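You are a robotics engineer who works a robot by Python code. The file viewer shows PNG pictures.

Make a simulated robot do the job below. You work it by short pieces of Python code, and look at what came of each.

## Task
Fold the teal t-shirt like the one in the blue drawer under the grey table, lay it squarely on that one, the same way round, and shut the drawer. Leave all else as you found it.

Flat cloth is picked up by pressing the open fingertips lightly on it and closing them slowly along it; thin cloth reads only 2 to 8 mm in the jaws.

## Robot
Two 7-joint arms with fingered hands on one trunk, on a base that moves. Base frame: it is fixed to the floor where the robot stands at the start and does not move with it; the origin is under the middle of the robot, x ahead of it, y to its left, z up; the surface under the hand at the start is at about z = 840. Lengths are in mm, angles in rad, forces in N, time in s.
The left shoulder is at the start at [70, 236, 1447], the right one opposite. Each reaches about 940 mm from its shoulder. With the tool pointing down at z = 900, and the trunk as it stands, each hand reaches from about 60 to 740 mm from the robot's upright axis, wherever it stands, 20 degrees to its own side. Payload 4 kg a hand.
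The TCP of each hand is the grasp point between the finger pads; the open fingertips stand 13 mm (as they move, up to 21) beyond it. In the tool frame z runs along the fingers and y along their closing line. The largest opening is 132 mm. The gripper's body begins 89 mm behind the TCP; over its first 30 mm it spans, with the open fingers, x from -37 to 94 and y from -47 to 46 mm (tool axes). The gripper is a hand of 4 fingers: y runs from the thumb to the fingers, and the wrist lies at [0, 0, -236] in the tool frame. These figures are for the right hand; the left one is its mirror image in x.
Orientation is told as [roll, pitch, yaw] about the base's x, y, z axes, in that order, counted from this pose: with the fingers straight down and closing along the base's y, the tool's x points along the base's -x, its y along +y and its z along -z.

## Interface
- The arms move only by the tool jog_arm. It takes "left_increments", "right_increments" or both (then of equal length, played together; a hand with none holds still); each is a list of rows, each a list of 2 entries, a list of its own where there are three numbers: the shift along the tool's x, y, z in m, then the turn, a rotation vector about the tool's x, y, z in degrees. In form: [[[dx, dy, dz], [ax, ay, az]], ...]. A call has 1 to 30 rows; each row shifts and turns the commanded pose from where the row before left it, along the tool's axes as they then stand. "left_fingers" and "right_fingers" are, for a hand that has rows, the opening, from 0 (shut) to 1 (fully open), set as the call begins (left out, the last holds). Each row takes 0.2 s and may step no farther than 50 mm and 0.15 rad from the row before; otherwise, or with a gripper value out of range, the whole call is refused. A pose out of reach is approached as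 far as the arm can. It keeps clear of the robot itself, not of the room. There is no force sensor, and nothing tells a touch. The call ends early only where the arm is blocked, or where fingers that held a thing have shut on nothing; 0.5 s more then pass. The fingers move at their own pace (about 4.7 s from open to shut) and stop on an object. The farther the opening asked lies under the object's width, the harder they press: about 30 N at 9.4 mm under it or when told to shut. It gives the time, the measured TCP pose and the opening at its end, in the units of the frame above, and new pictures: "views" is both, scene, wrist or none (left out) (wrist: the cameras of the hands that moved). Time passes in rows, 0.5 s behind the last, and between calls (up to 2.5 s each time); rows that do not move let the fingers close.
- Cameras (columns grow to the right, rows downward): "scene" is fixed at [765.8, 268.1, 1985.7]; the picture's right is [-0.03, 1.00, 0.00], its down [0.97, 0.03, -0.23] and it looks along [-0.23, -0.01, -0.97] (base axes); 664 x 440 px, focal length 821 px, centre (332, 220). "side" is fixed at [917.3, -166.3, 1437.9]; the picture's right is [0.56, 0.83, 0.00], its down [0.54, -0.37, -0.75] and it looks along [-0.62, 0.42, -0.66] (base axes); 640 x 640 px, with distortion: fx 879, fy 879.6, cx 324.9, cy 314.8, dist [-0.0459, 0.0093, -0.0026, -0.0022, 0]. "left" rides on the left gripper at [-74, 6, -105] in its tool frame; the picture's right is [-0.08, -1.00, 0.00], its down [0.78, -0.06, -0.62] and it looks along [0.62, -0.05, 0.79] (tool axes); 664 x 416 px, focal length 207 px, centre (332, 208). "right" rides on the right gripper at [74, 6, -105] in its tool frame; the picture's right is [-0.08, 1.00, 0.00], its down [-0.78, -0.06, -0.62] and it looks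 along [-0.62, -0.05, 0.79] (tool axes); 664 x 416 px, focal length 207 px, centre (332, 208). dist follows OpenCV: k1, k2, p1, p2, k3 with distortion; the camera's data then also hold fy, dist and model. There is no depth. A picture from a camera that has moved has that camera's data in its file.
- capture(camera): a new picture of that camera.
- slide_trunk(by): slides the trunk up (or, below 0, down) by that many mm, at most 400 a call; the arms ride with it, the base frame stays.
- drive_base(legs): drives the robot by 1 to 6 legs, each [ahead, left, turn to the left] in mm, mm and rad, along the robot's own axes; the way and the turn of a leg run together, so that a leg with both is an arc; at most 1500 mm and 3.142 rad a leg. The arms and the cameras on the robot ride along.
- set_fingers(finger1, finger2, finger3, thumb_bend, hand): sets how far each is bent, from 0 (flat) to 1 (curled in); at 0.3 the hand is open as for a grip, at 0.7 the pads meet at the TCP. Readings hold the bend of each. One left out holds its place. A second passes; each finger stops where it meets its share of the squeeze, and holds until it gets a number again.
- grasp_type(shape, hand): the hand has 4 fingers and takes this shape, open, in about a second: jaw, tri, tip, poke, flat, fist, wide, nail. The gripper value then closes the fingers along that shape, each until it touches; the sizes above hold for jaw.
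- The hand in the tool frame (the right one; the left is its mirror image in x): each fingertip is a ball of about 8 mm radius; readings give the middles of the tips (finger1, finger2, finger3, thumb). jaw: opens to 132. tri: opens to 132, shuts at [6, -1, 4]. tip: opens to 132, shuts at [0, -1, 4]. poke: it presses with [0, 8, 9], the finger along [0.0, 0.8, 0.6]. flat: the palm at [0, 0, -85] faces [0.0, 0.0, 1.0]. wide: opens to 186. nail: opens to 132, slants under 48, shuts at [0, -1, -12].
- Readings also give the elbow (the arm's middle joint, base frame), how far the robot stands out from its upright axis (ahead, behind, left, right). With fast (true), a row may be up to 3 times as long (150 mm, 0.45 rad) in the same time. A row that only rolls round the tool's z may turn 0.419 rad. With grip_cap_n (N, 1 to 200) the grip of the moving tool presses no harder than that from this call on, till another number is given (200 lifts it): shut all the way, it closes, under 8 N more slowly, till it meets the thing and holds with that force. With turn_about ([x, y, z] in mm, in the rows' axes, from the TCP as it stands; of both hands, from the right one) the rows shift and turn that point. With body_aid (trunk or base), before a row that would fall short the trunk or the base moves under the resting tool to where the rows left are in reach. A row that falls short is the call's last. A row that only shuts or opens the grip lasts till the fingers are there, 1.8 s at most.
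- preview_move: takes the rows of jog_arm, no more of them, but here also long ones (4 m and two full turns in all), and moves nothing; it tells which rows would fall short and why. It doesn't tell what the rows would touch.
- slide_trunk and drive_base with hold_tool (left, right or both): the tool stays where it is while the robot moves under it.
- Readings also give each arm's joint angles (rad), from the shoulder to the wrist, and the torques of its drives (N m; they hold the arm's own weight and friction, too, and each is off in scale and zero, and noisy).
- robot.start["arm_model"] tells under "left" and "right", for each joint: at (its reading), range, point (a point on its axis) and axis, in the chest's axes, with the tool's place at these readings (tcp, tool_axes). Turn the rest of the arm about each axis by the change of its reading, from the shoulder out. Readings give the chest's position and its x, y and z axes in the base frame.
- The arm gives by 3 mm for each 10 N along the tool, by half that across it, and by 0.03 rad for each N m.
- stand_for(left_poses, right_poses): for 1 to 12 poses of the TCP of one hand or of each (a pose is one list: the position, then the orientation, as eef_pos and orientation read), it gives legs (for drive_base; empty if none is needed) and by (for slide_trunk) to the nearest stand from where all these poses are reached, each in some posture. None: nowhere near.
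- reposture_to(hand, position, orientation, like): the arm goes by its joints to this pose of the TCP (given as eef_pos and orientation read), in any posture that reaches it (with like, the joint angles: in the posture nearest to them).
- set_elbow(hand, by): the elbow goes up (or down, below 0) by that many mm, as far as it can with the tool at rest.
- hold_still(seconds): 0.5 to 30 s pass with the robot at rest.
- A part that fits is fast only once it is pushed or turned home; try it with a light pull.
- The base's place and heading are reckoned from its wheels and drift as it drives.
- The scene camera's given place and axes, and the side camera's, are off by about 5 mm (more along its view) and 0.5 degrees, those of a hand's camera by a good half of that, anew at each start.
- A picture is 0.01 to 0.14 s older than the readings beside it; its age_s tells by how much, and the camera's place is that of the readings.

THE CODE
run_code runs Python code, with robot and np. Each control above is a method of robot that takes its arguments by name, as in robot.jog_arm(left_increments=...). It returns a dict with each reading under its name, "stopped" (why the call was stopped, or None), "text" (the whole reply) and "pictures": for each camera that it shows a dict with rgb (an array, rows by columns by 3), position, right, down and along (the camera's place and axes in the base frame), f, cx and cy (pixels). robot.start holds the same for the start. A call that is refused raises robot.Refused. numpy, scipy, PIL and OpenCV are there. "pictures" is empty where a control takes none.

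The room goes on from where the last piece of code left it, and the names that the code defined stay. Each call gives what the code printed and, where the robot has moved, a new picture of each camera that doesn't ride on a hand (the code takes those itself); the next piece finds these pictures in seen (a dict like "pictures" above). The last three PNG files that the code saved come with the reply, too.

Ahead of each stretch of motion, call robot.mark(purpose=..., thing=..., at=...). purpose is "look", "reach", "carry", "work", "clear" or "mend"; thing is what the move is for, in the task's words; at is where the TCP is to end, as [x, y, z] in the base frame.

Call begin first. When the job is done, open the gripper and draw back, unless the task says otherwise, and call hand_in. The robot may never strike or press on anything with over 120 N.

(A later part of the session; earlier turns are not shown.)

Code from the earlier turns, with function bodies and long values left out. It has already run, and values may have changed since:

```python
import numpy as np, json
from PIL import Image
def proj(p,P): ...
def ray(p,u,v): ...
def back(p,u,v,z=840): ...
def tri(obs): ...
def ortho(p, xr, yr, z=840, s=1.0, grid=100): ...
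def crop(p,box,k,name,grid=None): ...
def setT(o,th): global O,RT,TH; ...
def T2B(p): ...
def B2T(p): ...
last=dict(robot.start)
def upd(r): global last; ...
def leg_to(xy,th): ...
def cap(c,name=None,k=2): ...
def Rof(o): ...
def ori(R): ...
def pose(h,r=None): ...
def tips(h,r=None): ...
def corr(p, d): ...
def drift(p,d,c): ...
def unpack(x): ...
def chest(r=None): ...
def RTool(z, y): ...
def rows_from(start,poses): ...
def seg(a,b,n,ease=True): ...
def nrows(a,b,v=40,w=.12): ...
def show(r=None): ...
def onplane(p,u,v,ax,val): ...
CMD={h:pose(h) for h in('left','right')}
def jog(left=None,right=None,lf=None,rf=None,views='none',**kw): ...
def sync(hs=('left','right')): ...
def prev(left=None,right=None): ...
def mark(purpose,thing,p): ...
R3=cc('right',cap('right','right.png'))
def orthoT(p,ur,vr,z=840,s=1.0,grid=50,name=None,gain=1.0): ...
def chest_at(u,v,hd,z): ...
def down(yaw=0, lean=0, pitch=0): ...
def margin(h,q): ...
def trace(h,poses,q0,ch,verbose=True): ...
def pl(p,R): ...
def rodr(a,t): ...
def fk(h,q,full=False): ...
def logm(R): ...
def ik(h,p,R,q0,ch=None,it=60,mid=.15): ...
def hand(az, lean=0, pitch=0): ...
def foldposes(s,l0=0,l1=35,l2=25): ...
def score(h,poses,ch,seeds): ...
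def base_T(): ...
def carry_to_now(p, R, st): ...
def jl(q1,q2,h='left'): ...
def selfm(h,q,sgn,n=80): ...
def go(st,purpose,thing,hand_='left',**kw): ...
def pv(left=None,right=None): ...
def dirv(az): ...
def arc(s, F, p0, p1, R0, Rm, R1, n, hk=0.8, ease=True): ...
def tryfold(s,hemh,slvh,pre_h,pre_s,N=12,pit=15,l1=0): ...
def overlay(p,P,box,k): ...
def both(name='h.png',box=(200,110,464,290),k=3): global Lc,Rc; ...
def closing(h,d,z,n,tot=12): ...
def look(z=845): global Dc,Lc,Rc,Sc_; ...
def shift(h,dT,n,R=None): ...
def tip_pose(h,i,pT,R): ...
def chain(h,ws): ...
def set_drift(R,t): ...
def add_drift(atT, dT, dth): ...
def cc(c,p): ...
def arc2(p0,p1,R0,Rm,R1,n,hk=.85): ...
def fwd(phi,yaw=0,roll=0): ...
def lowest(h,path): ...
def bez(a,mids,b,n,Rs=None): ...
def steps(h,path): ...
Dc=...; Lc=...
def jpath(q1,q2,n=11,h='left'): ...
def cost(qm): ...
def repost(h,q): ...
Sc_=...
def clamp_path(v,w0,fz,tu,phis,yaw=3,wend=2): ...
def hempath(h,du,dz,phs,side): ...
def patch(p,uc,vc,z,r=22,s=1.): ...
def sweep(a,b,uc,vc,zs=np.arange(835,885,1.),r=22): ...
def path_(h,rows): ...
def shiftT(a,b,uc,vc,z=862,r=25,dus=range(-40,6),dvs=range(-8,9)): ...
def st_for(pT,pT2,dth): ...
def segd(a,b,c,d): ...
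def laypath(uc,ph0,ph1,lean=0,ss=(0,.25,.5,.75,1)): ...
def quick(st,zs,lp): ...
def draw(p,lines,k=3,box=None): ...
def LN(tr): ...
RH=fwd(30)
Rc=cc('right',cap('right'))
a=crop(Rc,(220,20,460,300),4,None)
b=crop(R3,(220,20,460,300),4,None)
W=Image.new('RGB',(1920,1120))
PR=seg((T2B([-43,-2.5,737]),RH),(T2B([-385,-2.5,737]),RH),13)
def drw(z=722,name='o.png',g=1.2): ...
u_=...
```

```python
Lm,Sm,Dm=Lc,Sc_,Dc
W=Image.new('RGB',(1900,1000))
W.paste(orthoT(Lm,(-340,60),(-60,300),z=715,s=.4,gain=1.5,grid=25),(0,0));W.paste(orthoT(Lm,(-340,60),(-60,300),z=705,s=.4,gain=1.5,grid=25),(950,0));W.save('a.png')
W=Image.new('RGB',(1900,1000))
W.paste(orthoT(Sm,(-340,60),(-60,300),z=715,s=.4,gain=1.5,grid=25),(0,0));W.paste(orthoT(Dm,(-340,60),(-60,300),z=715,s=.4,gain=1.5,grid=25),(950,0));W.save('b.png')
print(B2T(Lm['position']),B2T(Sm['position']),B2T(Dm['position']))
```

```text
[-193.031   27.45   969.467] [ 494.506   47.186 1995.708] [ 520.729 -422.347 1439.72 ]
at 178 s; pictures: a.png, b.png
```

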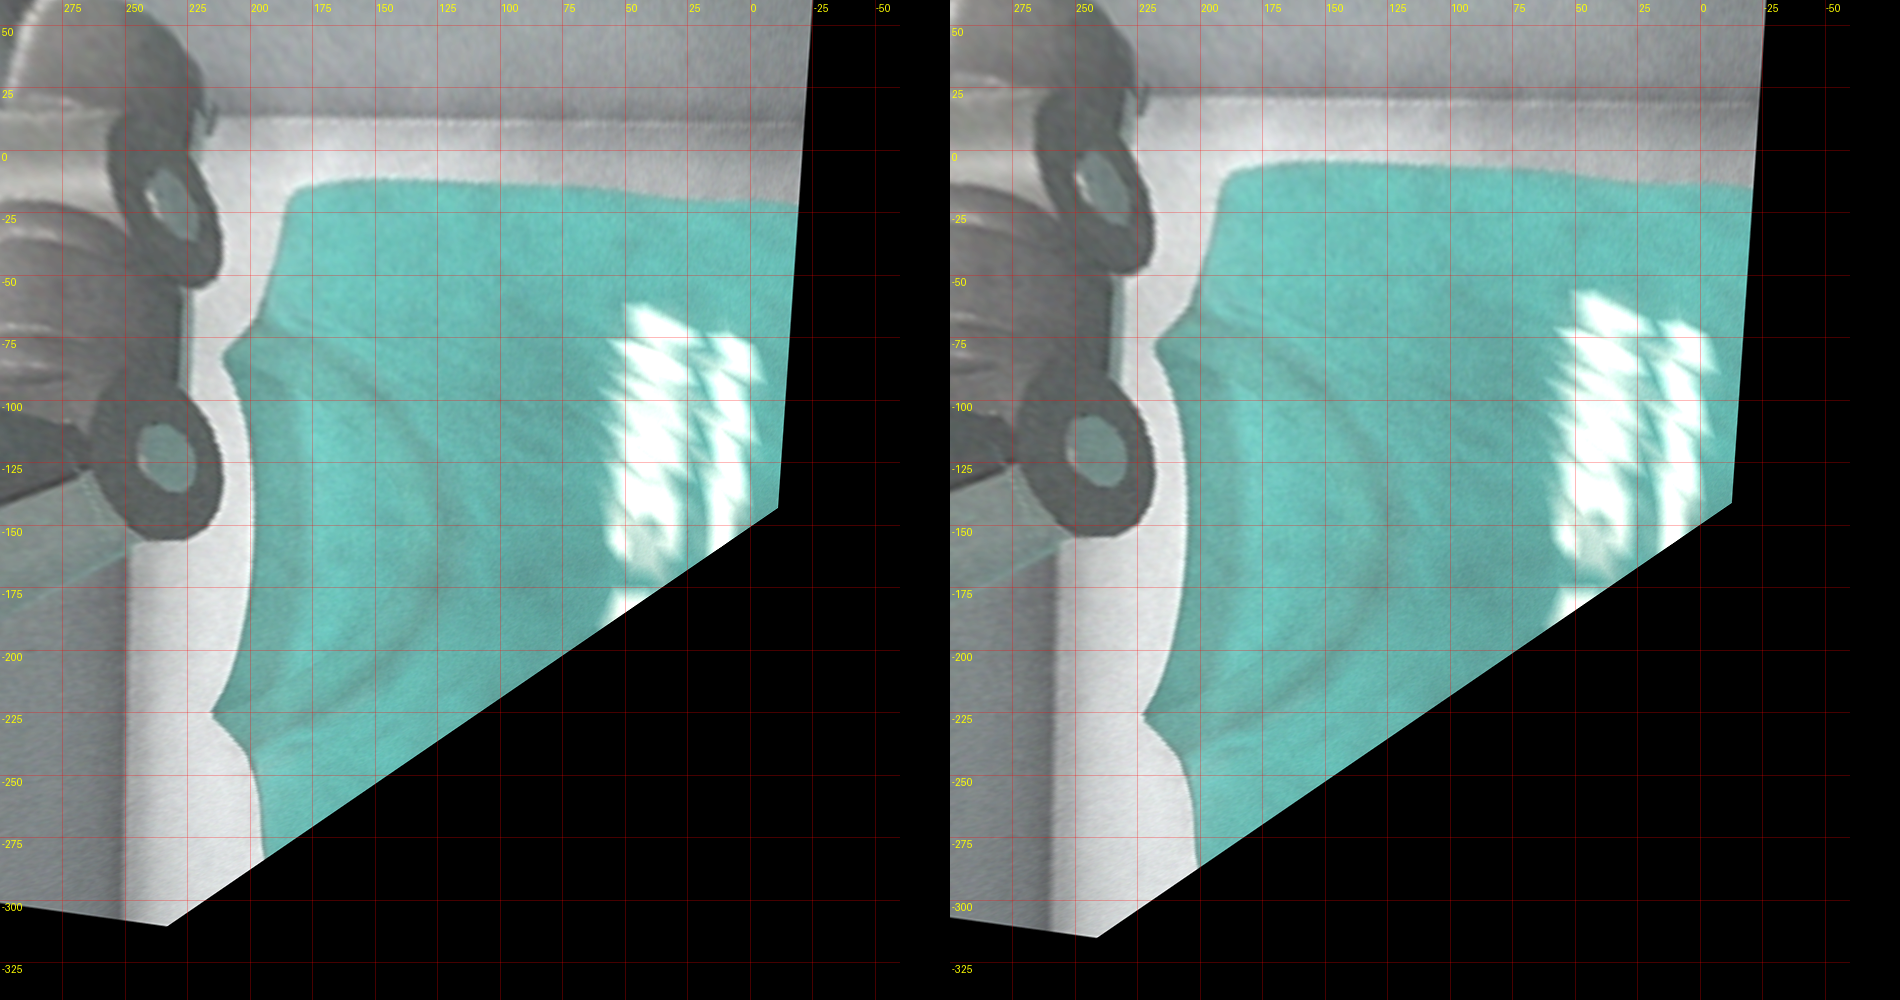

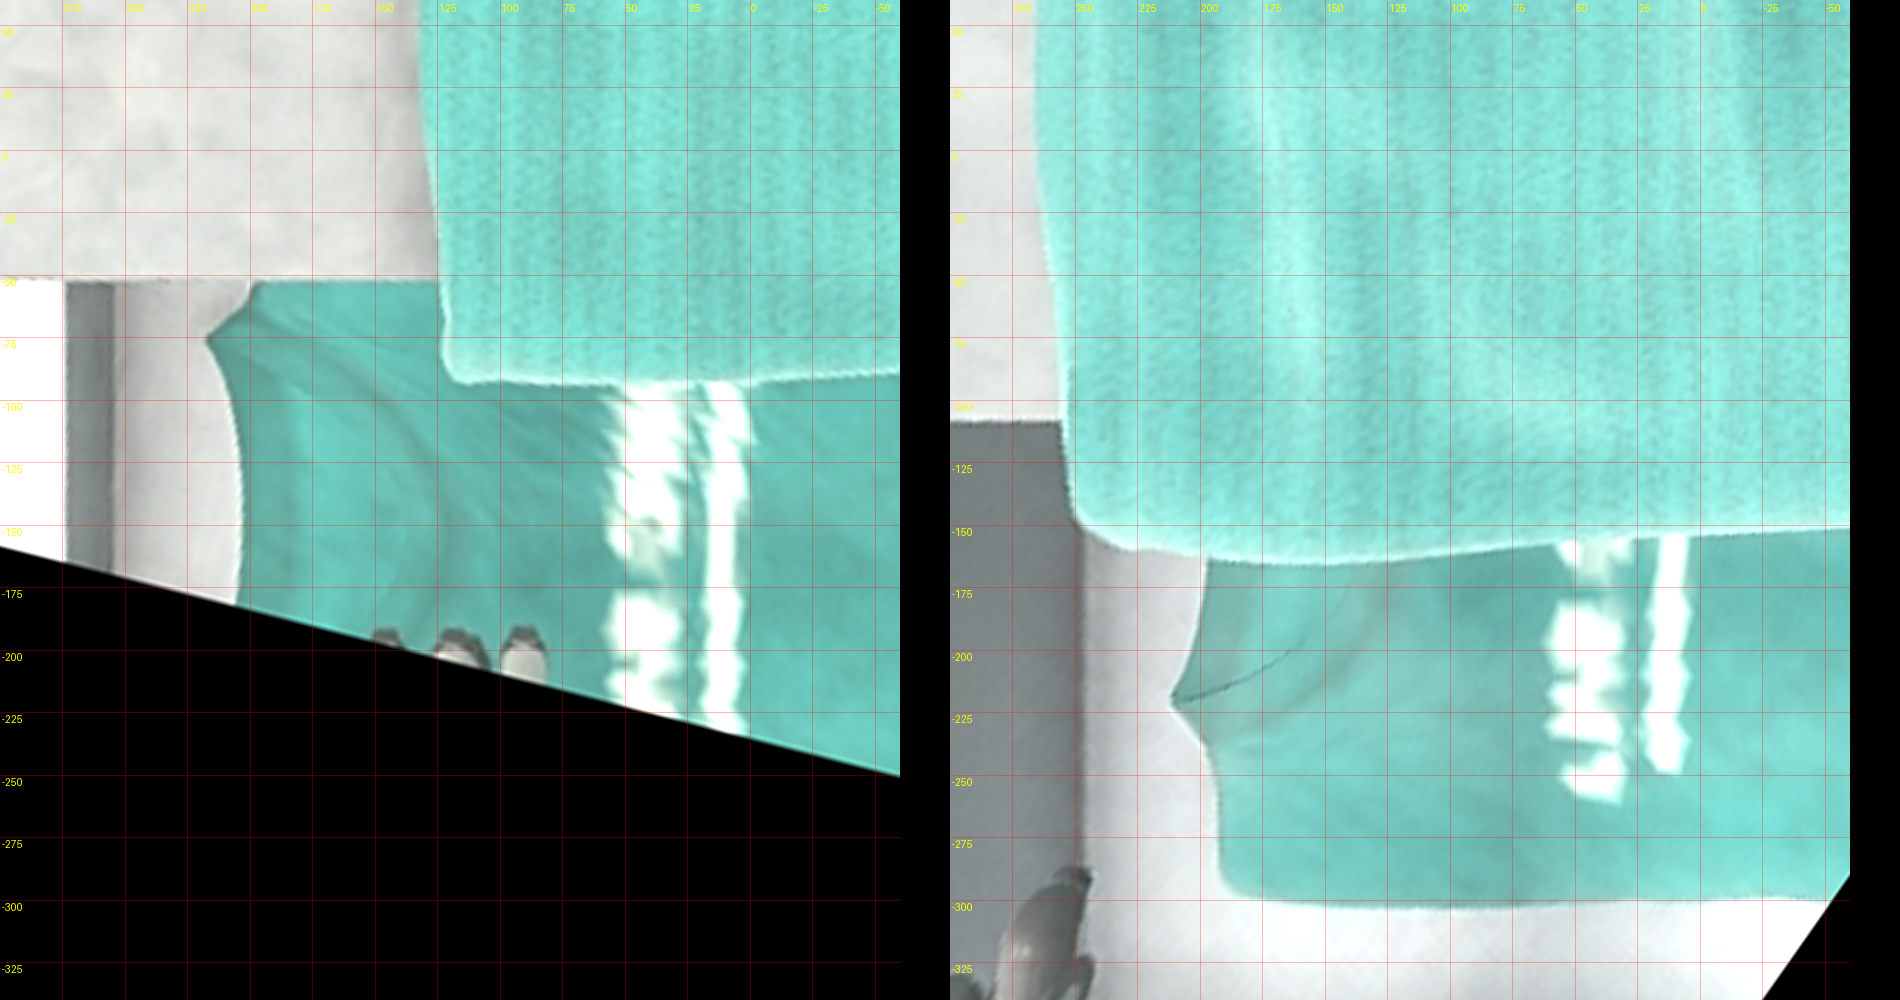

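```python
YAW=12
def fpose(uf,vf,zf,ph,w,yaw=YAW):
    R=fwd(ph,yaw);return (T2B([uf,vf,zf])-R@np.array([0,w/2+7,5.]),R)
P0=[(T2B([-417,-2.5,735]),RH),(T2B([-416,-2.5,737]),RH),(T2B([-417,-2.5,739]),RH),(T2B([-420,-2.5,741]),RH),(T2B([-428,-3,744]),RH)]
eR=fpose(-55,-152,874,30,47);eL=fpose(-55,68,874,30,47)
PR=P0+bez(P0[-1],[(-490,-10,770),(-500,-90,960),(-280,-190,915)],eR,18)
PL=[CMD['left']]*len(P0)+[CMD['left']]*8+bez(CMD['left'],[(-125,80,870)],eL,10)
for p,R in PR:print(B2T(p).round(0),'thumb',B2T(p+R@[0,-33,4]).round(0),'fing',B2T(p+R@[0,31,5]).round(0))
print(steps('left',PL),steps('right',PR));t=pv(PL,PR);print(t)
_=trace('right',PR[4::2],last['right_joint angles'],chest())
```

```text
[-417.   -2.  735.] thumb [-430.   -3.  704.] fing [-397.   -3.  759.]
[-416.   -3.  737.] thumb [-429.   -2.  706.] fing [-396.   -2.  761.]
[-417.   -2.  739.] thumb [-430.   -3.  708.] fing [-397.   -3.  763.]
[-420.   -2.  741.] thumb [-433.   -2.  710.] fing [-400.   -2.  765.]
[-428.   -3.  744.] thumb [-441.   -3.  713.] fing [-408.   -3.  768.]
[-445.   -8.  758.] thumb [-458.   -8.  727.] fing [-426.   -8.  782.]
[-457.  -17.  779.] thumb [-470.  -17.  748.] fing [-437.  -17.  803.]
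[-461.  -30.  803.] thumb [-474.  -31.  772.] fing [-441.  -30.  827.]
[-458.  -46.  828.] thumb [-471.  -47.  798.] fing [-438.  -45.  852.]
[-446.  -64.  852.] thumb [-459.  -65.  821.] fing [-427.  -63.  876.]
[-427.  -82.  871.] thumb [-440.  -83.  841.] fing [-407.  -81.  895.]
[-402. -100.  885.] thumb [-415. -101.  855.] fing [-382.  -98.  910.]
[-372. -116.  894.] thumb [-385. -117.  864.] fing [-352. -114.  919.]
[-340. -129.  898.] thumb [-353. -130.  868.] fing [-320. -127.  923.]
[-306. -140.  899.] thumb [-319. -142.  868.] fing [-287. -138.  923.]
[-273. -149.  897.] thumb [-286. -150.  866.] fing [-253. -146.  921.]
[-240. -155.  892.] thumb [-252. -157.  862.] fing [-220. -152.  916.]
[-207. -159.  886.] thumb [-220. -161.  855.] fing [-188. -156.  910.]
[-176. -162.  879.] thumb [-189. -164.  849.] fing [-157. -158.  903.]
[-147. -162.  872.] thumb [-160. -165.  841.] fing [-128. -159.  896.]
[-120. -161.  864.] thumb [-133. -164.  834.] fing [-101. -157.  888.]
[ -96. -159.  857.] thumb [-109. -162.  826.] fing [ -76. -155.  881.]
[ -74. -156.  850.] thumb [ -87. -159.  820.] fing [ -55. -152.  874.]
(np.float64(10.6), np.float64(0.024)) (np.float64(35.1), np.float64(0.013))
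right hand would fall short: row 7, 8 (row 7: the arm would meet the robot's body; short by 23.0 mm and 0.017 rad; another posture of the arm reaches the last pose; with body_aid the robot looks for a place from which the rows are in reach)
   right [-428.   -3.  744.] [-0.53  0.09 -1.    1.6   1.   -0.01  0.07] err 0.0 0.0 m 0.47 elb [-809. -236. 1017.]
   right [-457.  -17.  779.] [-0.62  0.17 -1.03  1.77  1.03 -0.   -0.01] err 0.0 0.0 m 0.44 elb [-836. -264. 1034.]
   right [-458.  -46.  828.] [-0.67  0.3  -1.06  2.    1.05 -0.07 -0.1 ] err 0.0 0.0 m 0.41 elb [-845. -306. 1049.]
   right [-427.  -82.  871.] [-0.64  0.42 -1.04  2.21  1.06 -0.2  -0.17] err 0.0 0.0 m 0.3 elb [-831. -347. 1053.]
   right [-372. -116.  894.] [-0.53  0.53 -0.96  2.31  1.01 -0.4  -0.13] err 0.0 0.0 m 0.2 elb [-791. -383. 1046.]
   right [-306. -140.  899.] [-0.33  0.65 -0.93  2.28  0.93 -0.59  0.06] err 0.0 0.0 m 0.23 elb [-723. -421. 1043.]
   right [-240. -155.  892.] [-0.02  0.8  -1.05  2.17  0.79 -0.72  0.39] err 0.0 0.0 m 0.34 elb [-637. -460. 1063.]
   right [-176. -162.  879.] [ 0.18  0.82 -1.07  2.02  0.55 -0.73  0.66] err 0.0 0.0 m 0.5 elb [-588. -466. 1075.]
   right [-120. -161.  864.] [ 0.21  0.73 -0.93  1.85  0.32 -0.66  0.74] err 0.0 0.0 m 0.67 elb [-571. -443. 1059.]
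   right [ -74. -156.  850.] [ 0.26  0.62 -0.84  1.68  0.18 -0.59  0.74] err 0.0 0.0 m 0.83 elb [-552. -413. 1044.]
at 178 s; pictures: scene, side
```

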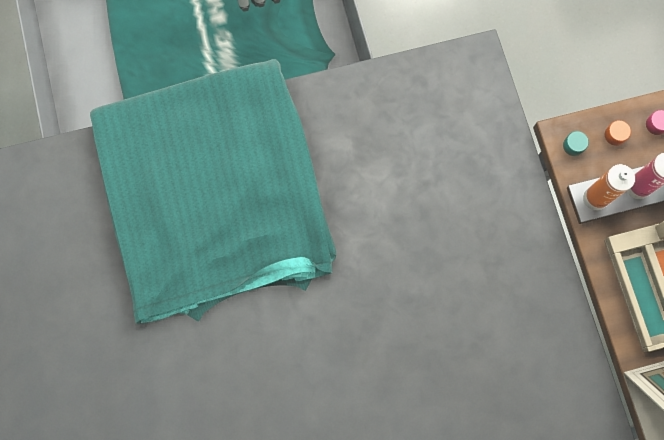

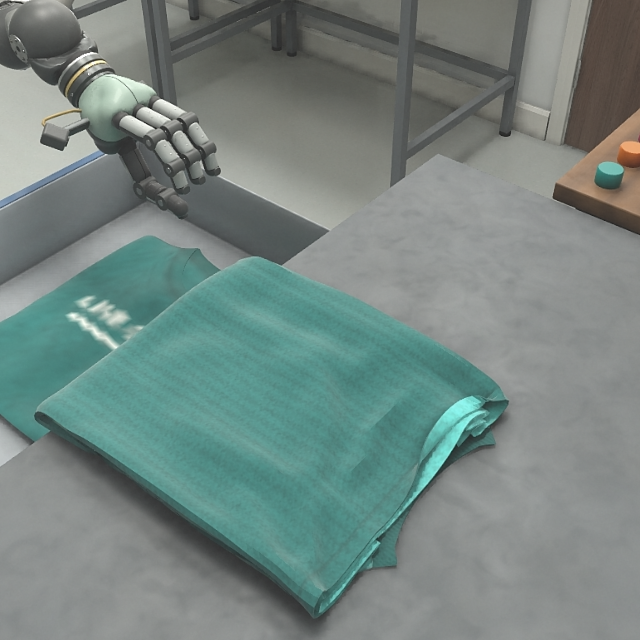

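```python
P0=[(T2B([-417,-2.5,735]),RH),(T2B([-416,-2.5,737]),RH),(T2B([-417,-2.5,739]),RH),(T2B([-420,-3,741]),RH),(T2B([-428,-6,744]),RH),(T2B([-435,-16,752]),fwd(31,1))]
PR=P0+bez(P0[-1],[(-445,-70,790),(-455,-150,965),(-270,-175,905)],eR,16,[fwd(38,8)])
PL=[CMD['left']]*12+bez(CMD['left'],[(-125,80,870)],eL,10)
for p,R in PR:print(B2T(p).round(0),'thumb',B2T(p+R@[0,-33,4]).round(0),'fing',B2T(p+R@[0,31,5]).round(0))
print(steps('left',PL),steps('right',PR));t=pv(PL,PR);print(t)
```

```text
[-417.   -2.  735.] thumb [-430.   -3.  704.] fing [-397.   -3.  759.]
[-416.   -3.  737.] thumb [-429.   -2.  706.] fing [-396.   -2.  761.]
[-417.   -2.  739.] thumb [-430.   -3.  708.] fing [-397.   -3.  763.]
[-420.   -3.  741.] thumb [-433.   -3.  710.] fing [-400.   -3.  765.]
[-428.   -6.  744.] thumb [-441.   -6.  713.] fing [-408.   -6.  768.]
[-435.  -16.  752.] thumb [-449.  -16.  722.] fing [-415.  -16.  776.]
[-438.  -34.  768.] thumb [-452.  -34.  738.] fing [-417.  -33.  792.]
[-439.  -51.  789.] thumb [-453.  -52.  759.] fing [-418.  -50.  813.]
[-436.  -69.  813.] thumb [-451.  -70.  783.] fing [-415.  -68.  836.]
[-428.  -88.  838.] thumb [-443.  -89.  808.] fing [-407.  -86.  861.]
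[-413. -107.  862.] thumb [-429. -108.  833.] fing [-392. -105.  885.]
[-390. -124.  881.] thumb [-406. -126.  852.] fing [-368. -122.  904.]
[-358. -138.  894.] thumb [-375. -140.  865.] fing [-336. -135.  915.]
[-324. -148.  898.] thumb [-340. -150.  870.] fing [-301. -145.  920.]
[-287. -154.  898.] thumb [-304. -157.  869.] fing [-265. -151.  919.]
[-252. -159.  894.] thumb [-268. -161.  865.] fing [-230. -155.  916.]
[-217. -161.  887.] thumb [-232. -163.  858.] fing [-195. -157.  910.]
[-184. -161.  880.] thumb [-198. -164.  850.] fing [-163. -158.  903.]
[-152. -161.  872.] thumb [-167. -164.  842.] fing [-132. -157.  895.]
[-124. -160.  864.] thumb [-137. -162.  834.] fing [-103. -156.  888.]
[ -97. -158.  857.] thumb [-110. -161.  826.] fing [ -78. -154.  881.]
[ -74. -156.  850.] thumb [ -87. -159.  820.] fing [ -55. -152.  874.]
(np.float64(10.6), np.float64(0.024)) (np.float64(36.7), np.float64(0.025))
every row is in reach
at 178 s; pictures: scene, side
```

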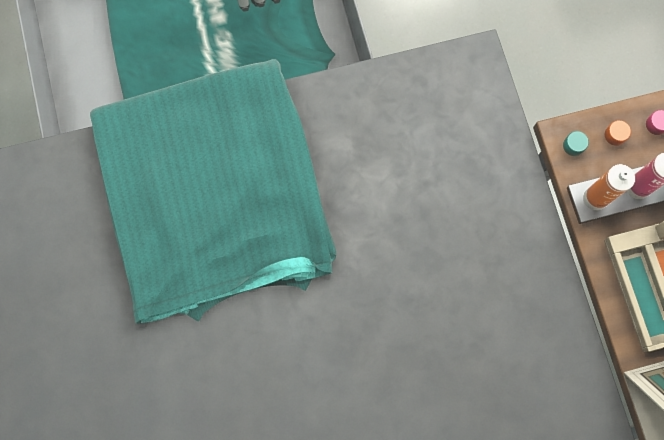

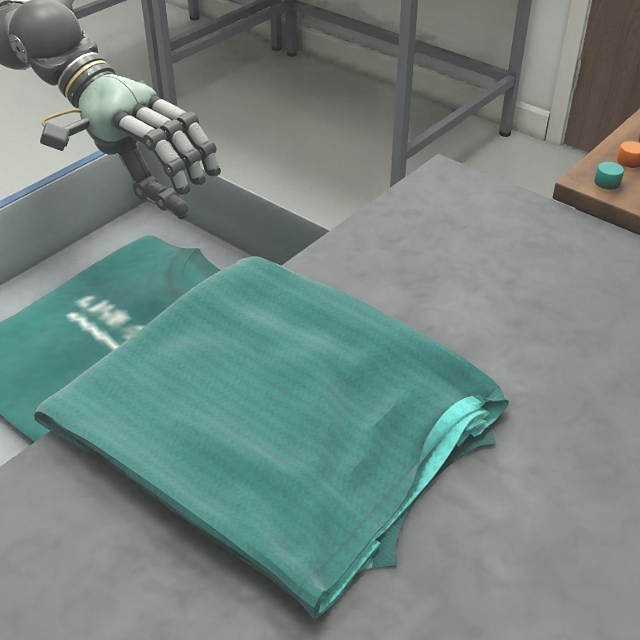

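```python
PR=[P0[0]]+PR;PL=[PL[0]]+PL
mark('clear','blue drawer (handle)',PR[9][0])
jog(right=PR[:10],rf=.36)
mark('reach','teal t-shirt (fold edge)',eL[0])
jog(PL[10:],PR[10:],lf=.36,rf=.36);show();look(845)
W=Image.new('RGB',(1800,900))
W.paste(orthoT(Lc,(-130,140),(-70,200),z=845,s=.3,grid=25),(0,0));W.paste(orthoT(Rc,(-130,140),(-270,0),z=845,s=.3,grid=25),(900,0));W.save('o.png')
```

```text
right err(T) [ 0.7  0.5 -0.7] rot [-0.003  0.003  0.   ]
left err(T) [ 0.5 -0.5 -1.6] rot [-0.     0.    -0.001]
right err(T) [ 0.7  0.1 -1.9] rot [-0.     0.001 -0.001]
t 184.0 stopped None base [-382.5, -116.8, 0.279] chest [-380.2, -117.2, 1326.8]
left T [-73.6  63.5 848.5] z [ 0.847  0.179 -0.5  ] y [0.489 0.104 0.866] w 46.4 q [0.265, 0.021, -0.902, 1.384, 0.988, -0.693, 0.175] elb [-538.  224.  996.]
right T [ -73.4 -155.9  848.2] z [ 0.847  0.179 -0.501] y [0.49  0.104 0.865] w 47.2 q [0.241, 0.609, -0.824, 1.681, 0.18, -0.586, 0.719] elb [-557. -410. 1043.]
at 184 s; pictures: scene, side, h.png, o.png
```

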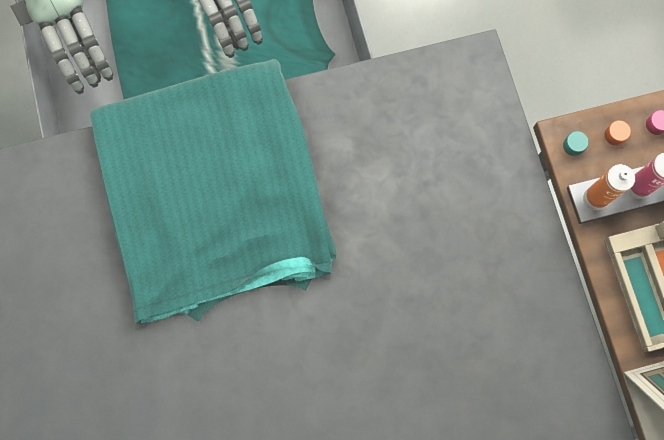

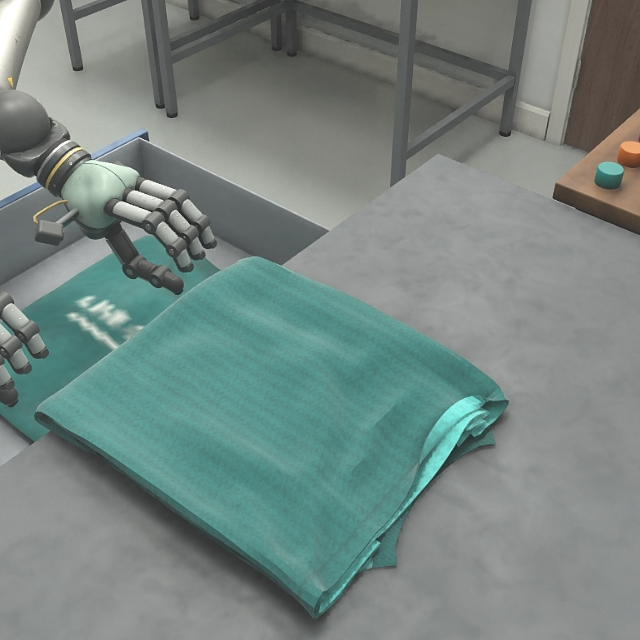

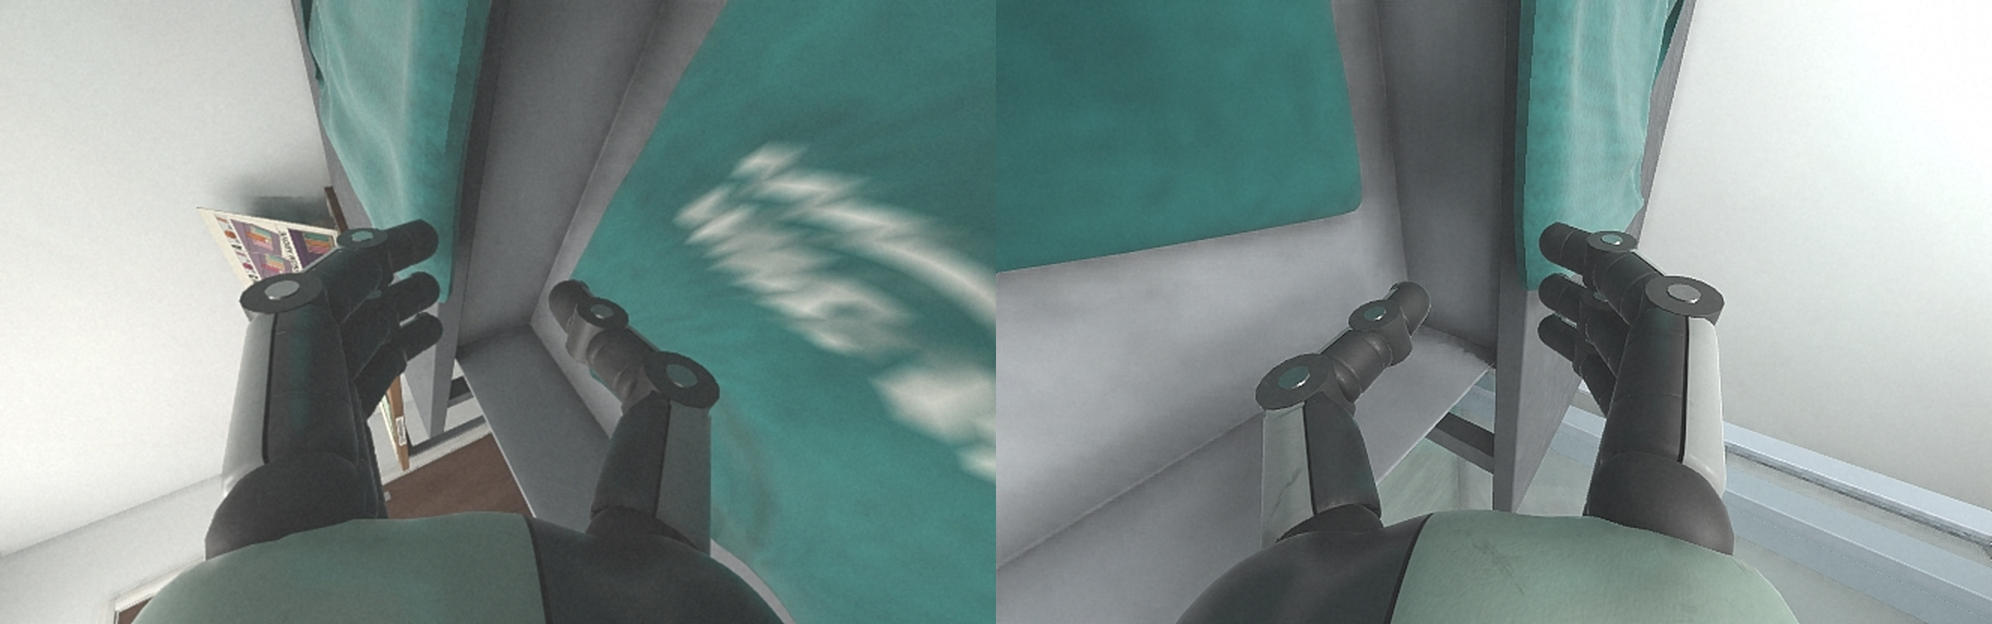

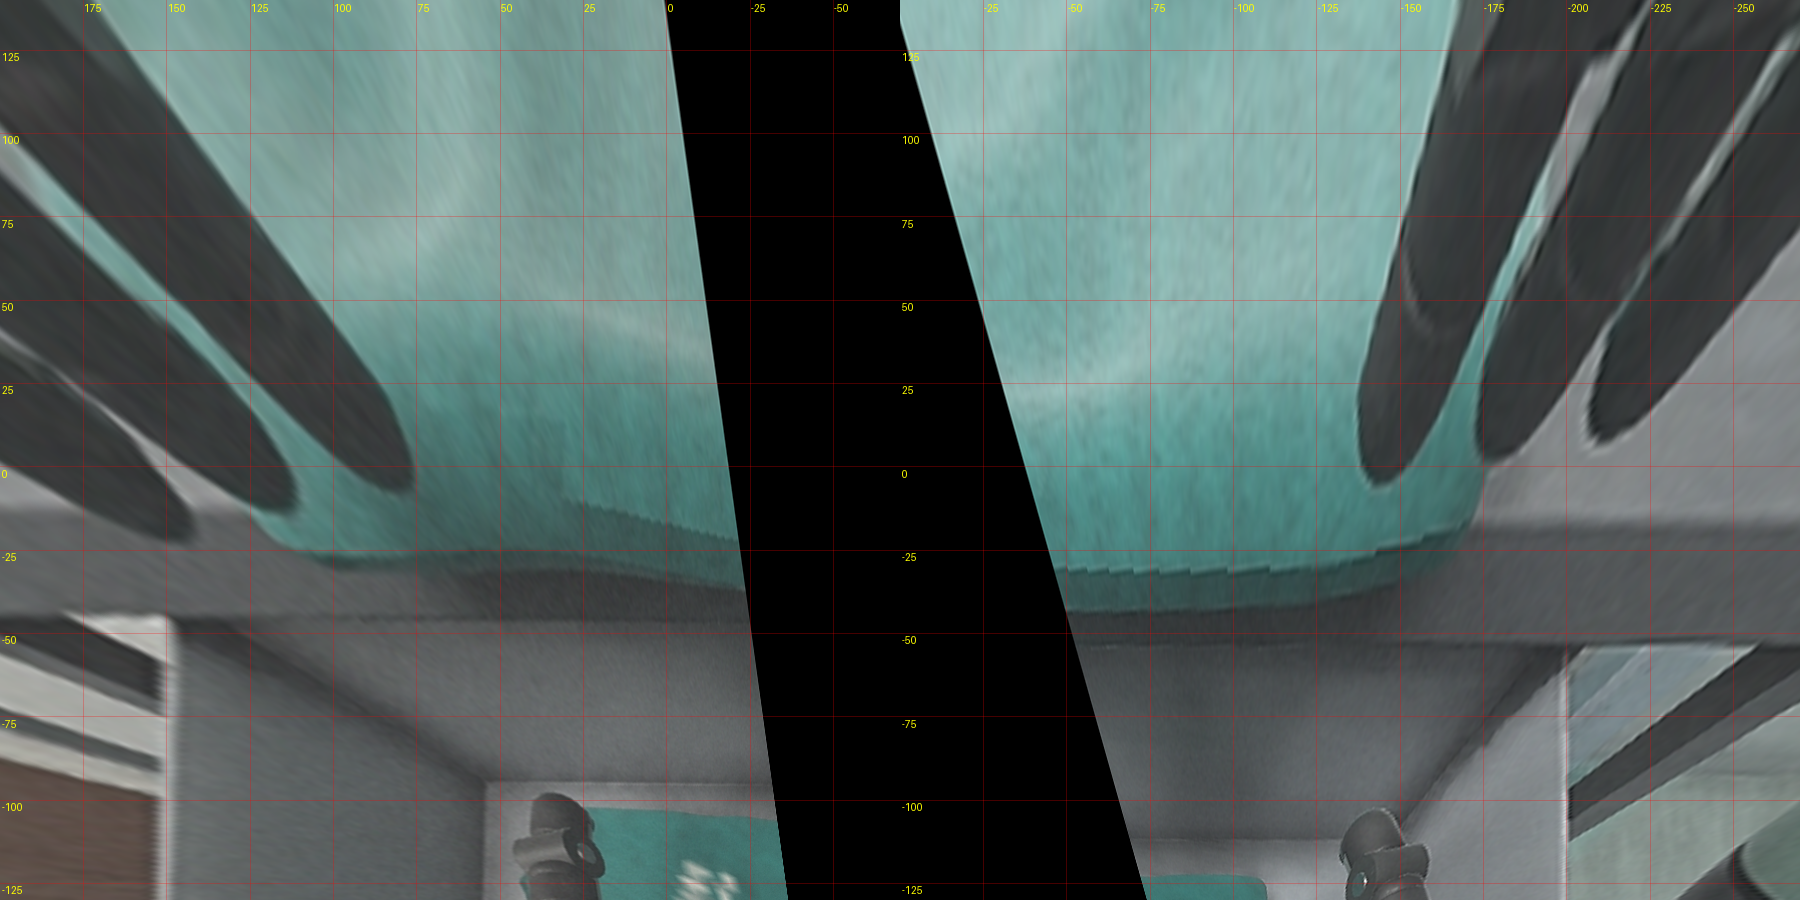

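```python
P=np.r_[tips('left'),tips('right')]
a=overlay(Sc_,P,(40,0,300,130),7);b=overlay(Dc,P,(0,200,260,430),5)
W=Image.new('RGB',(1820,910));W.paste(a,(0,0));W.save('a.png');b.save('b.png');print(B2T(P))
orthoT(Sc_,(-100,60),(-220,160),z=850,s=.25,grid=25,name='o.png');
```

```text
[[ -48.905   44.876  872.543]
 [ -52.752   67.776  873.245]
 [ -59.018   90.47   873.376]
 [ -86.174   61.103  818.443]
 [ -58.093 -128.551  872.965]
 [ -53.548 -152.018  873.439]
 [ -48.998 -174.769  872.783]
 [ -86.652 -158.726  816.498]]
at 184 s; pictures: a.png, b.png, o.png
```

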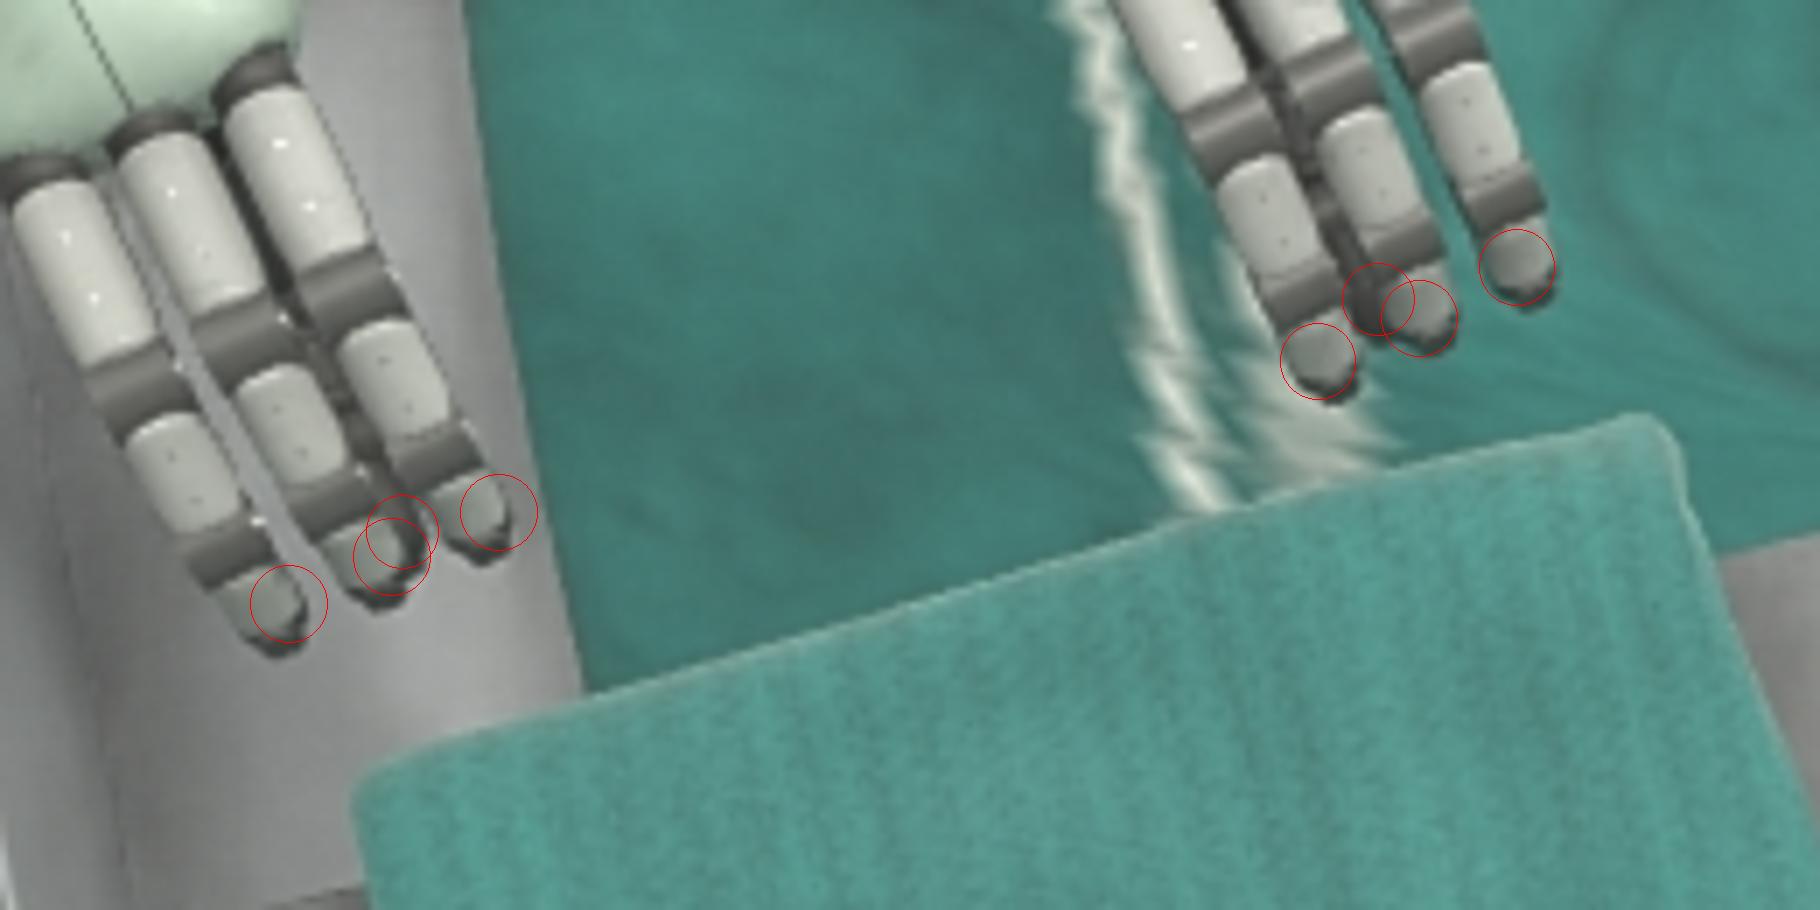

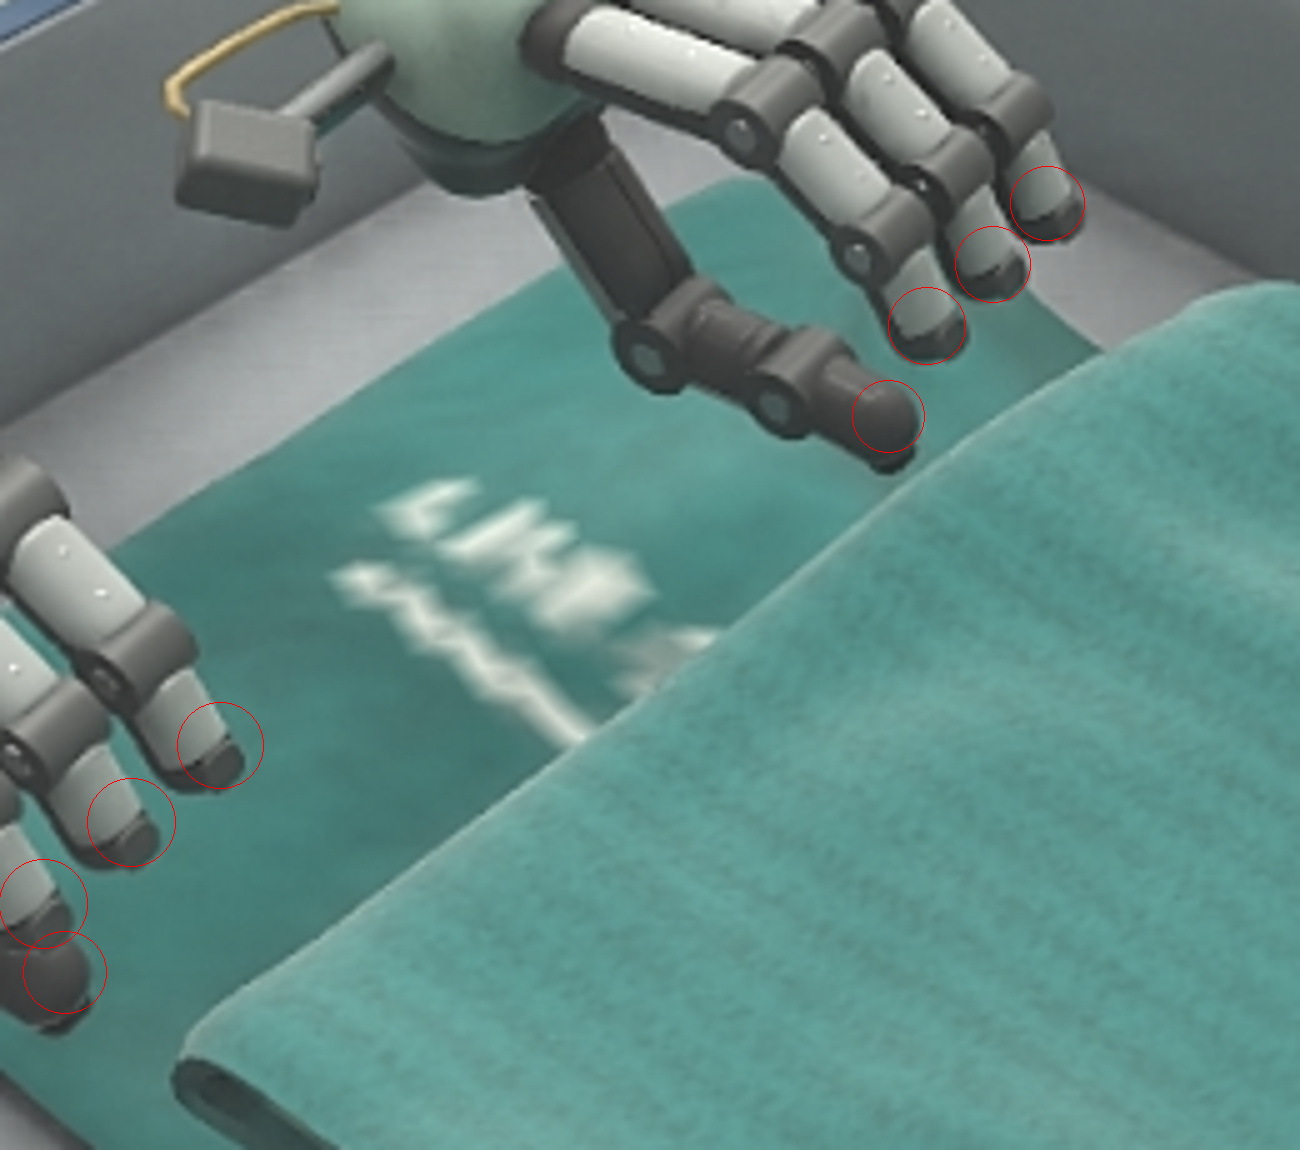

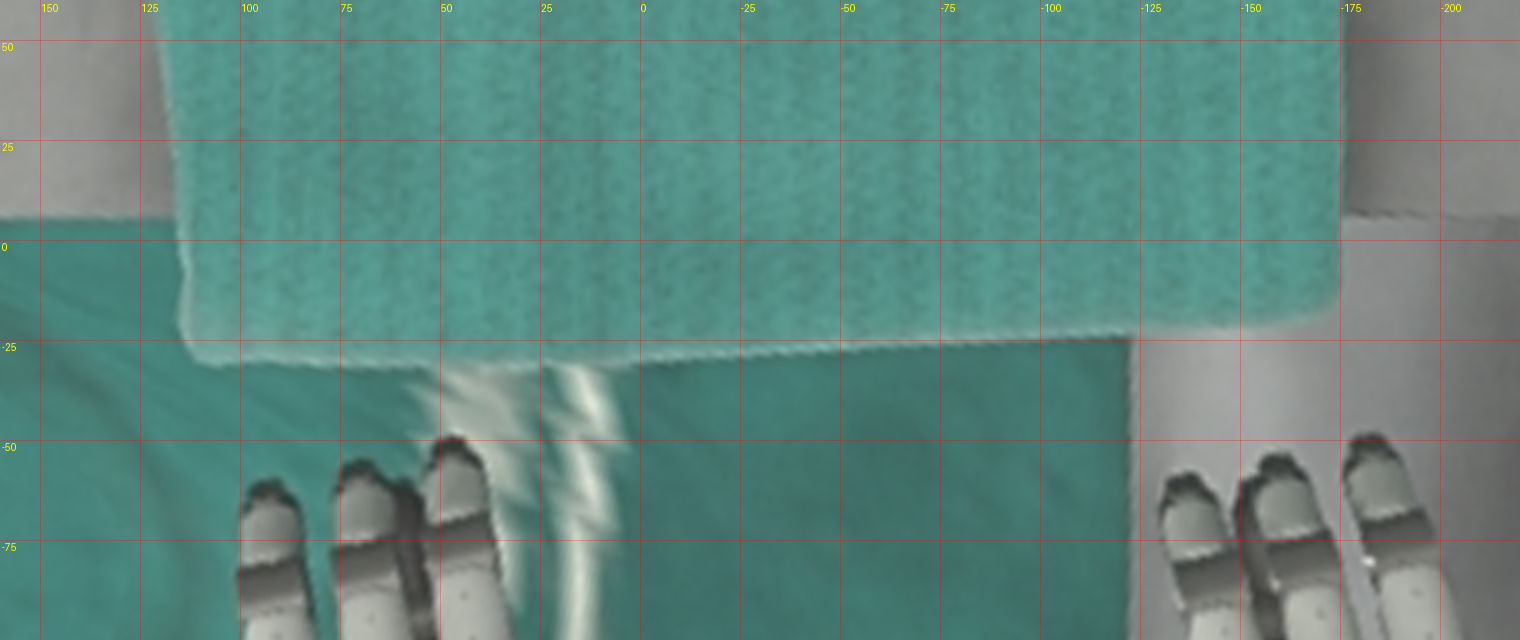

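```python
VL,VR=80,-137
def app(v0,v1):return [fpose(u,v0+(v1-v0)*s,z,30,47) for u,s,z in((-38,.3,874),(-16,.65,874),(2,.9,873),(10,1,868),(11,1,861),(11,1,858))]
def clamp(v):
    return [fpose(u,v,z,30,w) for w,u,z in zip((41.4,35.8,30,24.6,19,13.4,8,5,4,4,4),(9,6,4,3,3,3,2,2,2,2,2),(857,857,857,857,858,861,866,869,871,872,872))]
AL,AR=app(68,VL),app(-152,VR);CL,CR=clamp(VL),clamp(VR)
t=pv(AL+CL,AR+CR);print(t)
if 'every row' in t:
    mark('reach','teal t-shirt (clamp the fold edge)',CL[-1][0])
    jog(AL,AR);print(B2T(tips('left')),B2T(tips('right')))
    jog(CL,CR,lf=0,rf=0);show();look(850);both('h.png',(220,40,460,280),4)
    print(last['left_fingertips'],last['right_fingertips'])
    orthoT(Sc_,(-100,360),(-250,200),z=850,s=.5,name='o.png')
```

```text
every row is in reach
left err(T) [ 0.3 -0.8 -0.4] rot [ 0.001 -0.004 -0.001]
right err(T) [-0.1  0.5 -1. ] rot [-0.     0.    -0.003]
[[ 16.742  57.336 859.97 ]
 [ 11.897  80.025 860.106]
 [  7.835 101.346 859.275]
 [-20.223  72.81  803.593]] [[   7.166 -113.196  857.886]
 [  11.663 -136.673  858.359]
 [  16.168 -159.433  857.703]
 [ -21.398 -143.303  801.385]]
left err(T) [ 0.8 -0.3 -1.6] rot [ 0.002  0.001 -0.003]
right err(T) [ 0.7  1.3 -1.3] rot [-0.     0.    -0.003]
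t 188.5 stopped None base [-382.5, -116.8, 0.279] chest [-379.9, -116.9, 1325.5]
left T [ -5.9  77.9 865.1] z [ 0.847  0.179 -0.5  ] y [0.49  0.101 0.866] w 0.0 q [0.393, 0.0, -0.812, 1.25, 0.824, -0.716, 0.257] elb [-494.  219. 1013.]
right T [  -5.9 -137.6  865.4] z [ 0.847  0.178 -0.5  ] y [0.49  0.103 0.866] w 0.0 q [0.398, 0.497, -0.805, 1.51, 0.066, -0.59, 0.747] elb [-505. -376. 1043.]
[[-23.0, 4.2, 6.3], [0.1, 12.3, 7.2], [22.1, 5.8, 4.9], [0.1, -12.8, 5.1]] [[23.1, 2.7, 5.1], [-0.1, 11.7, 6.8], [-23.4, 2.9, 4.5], [-0.2, -11.4, 3.6]]
at 191 s; pictures: scene, side, h.png, o.png
```

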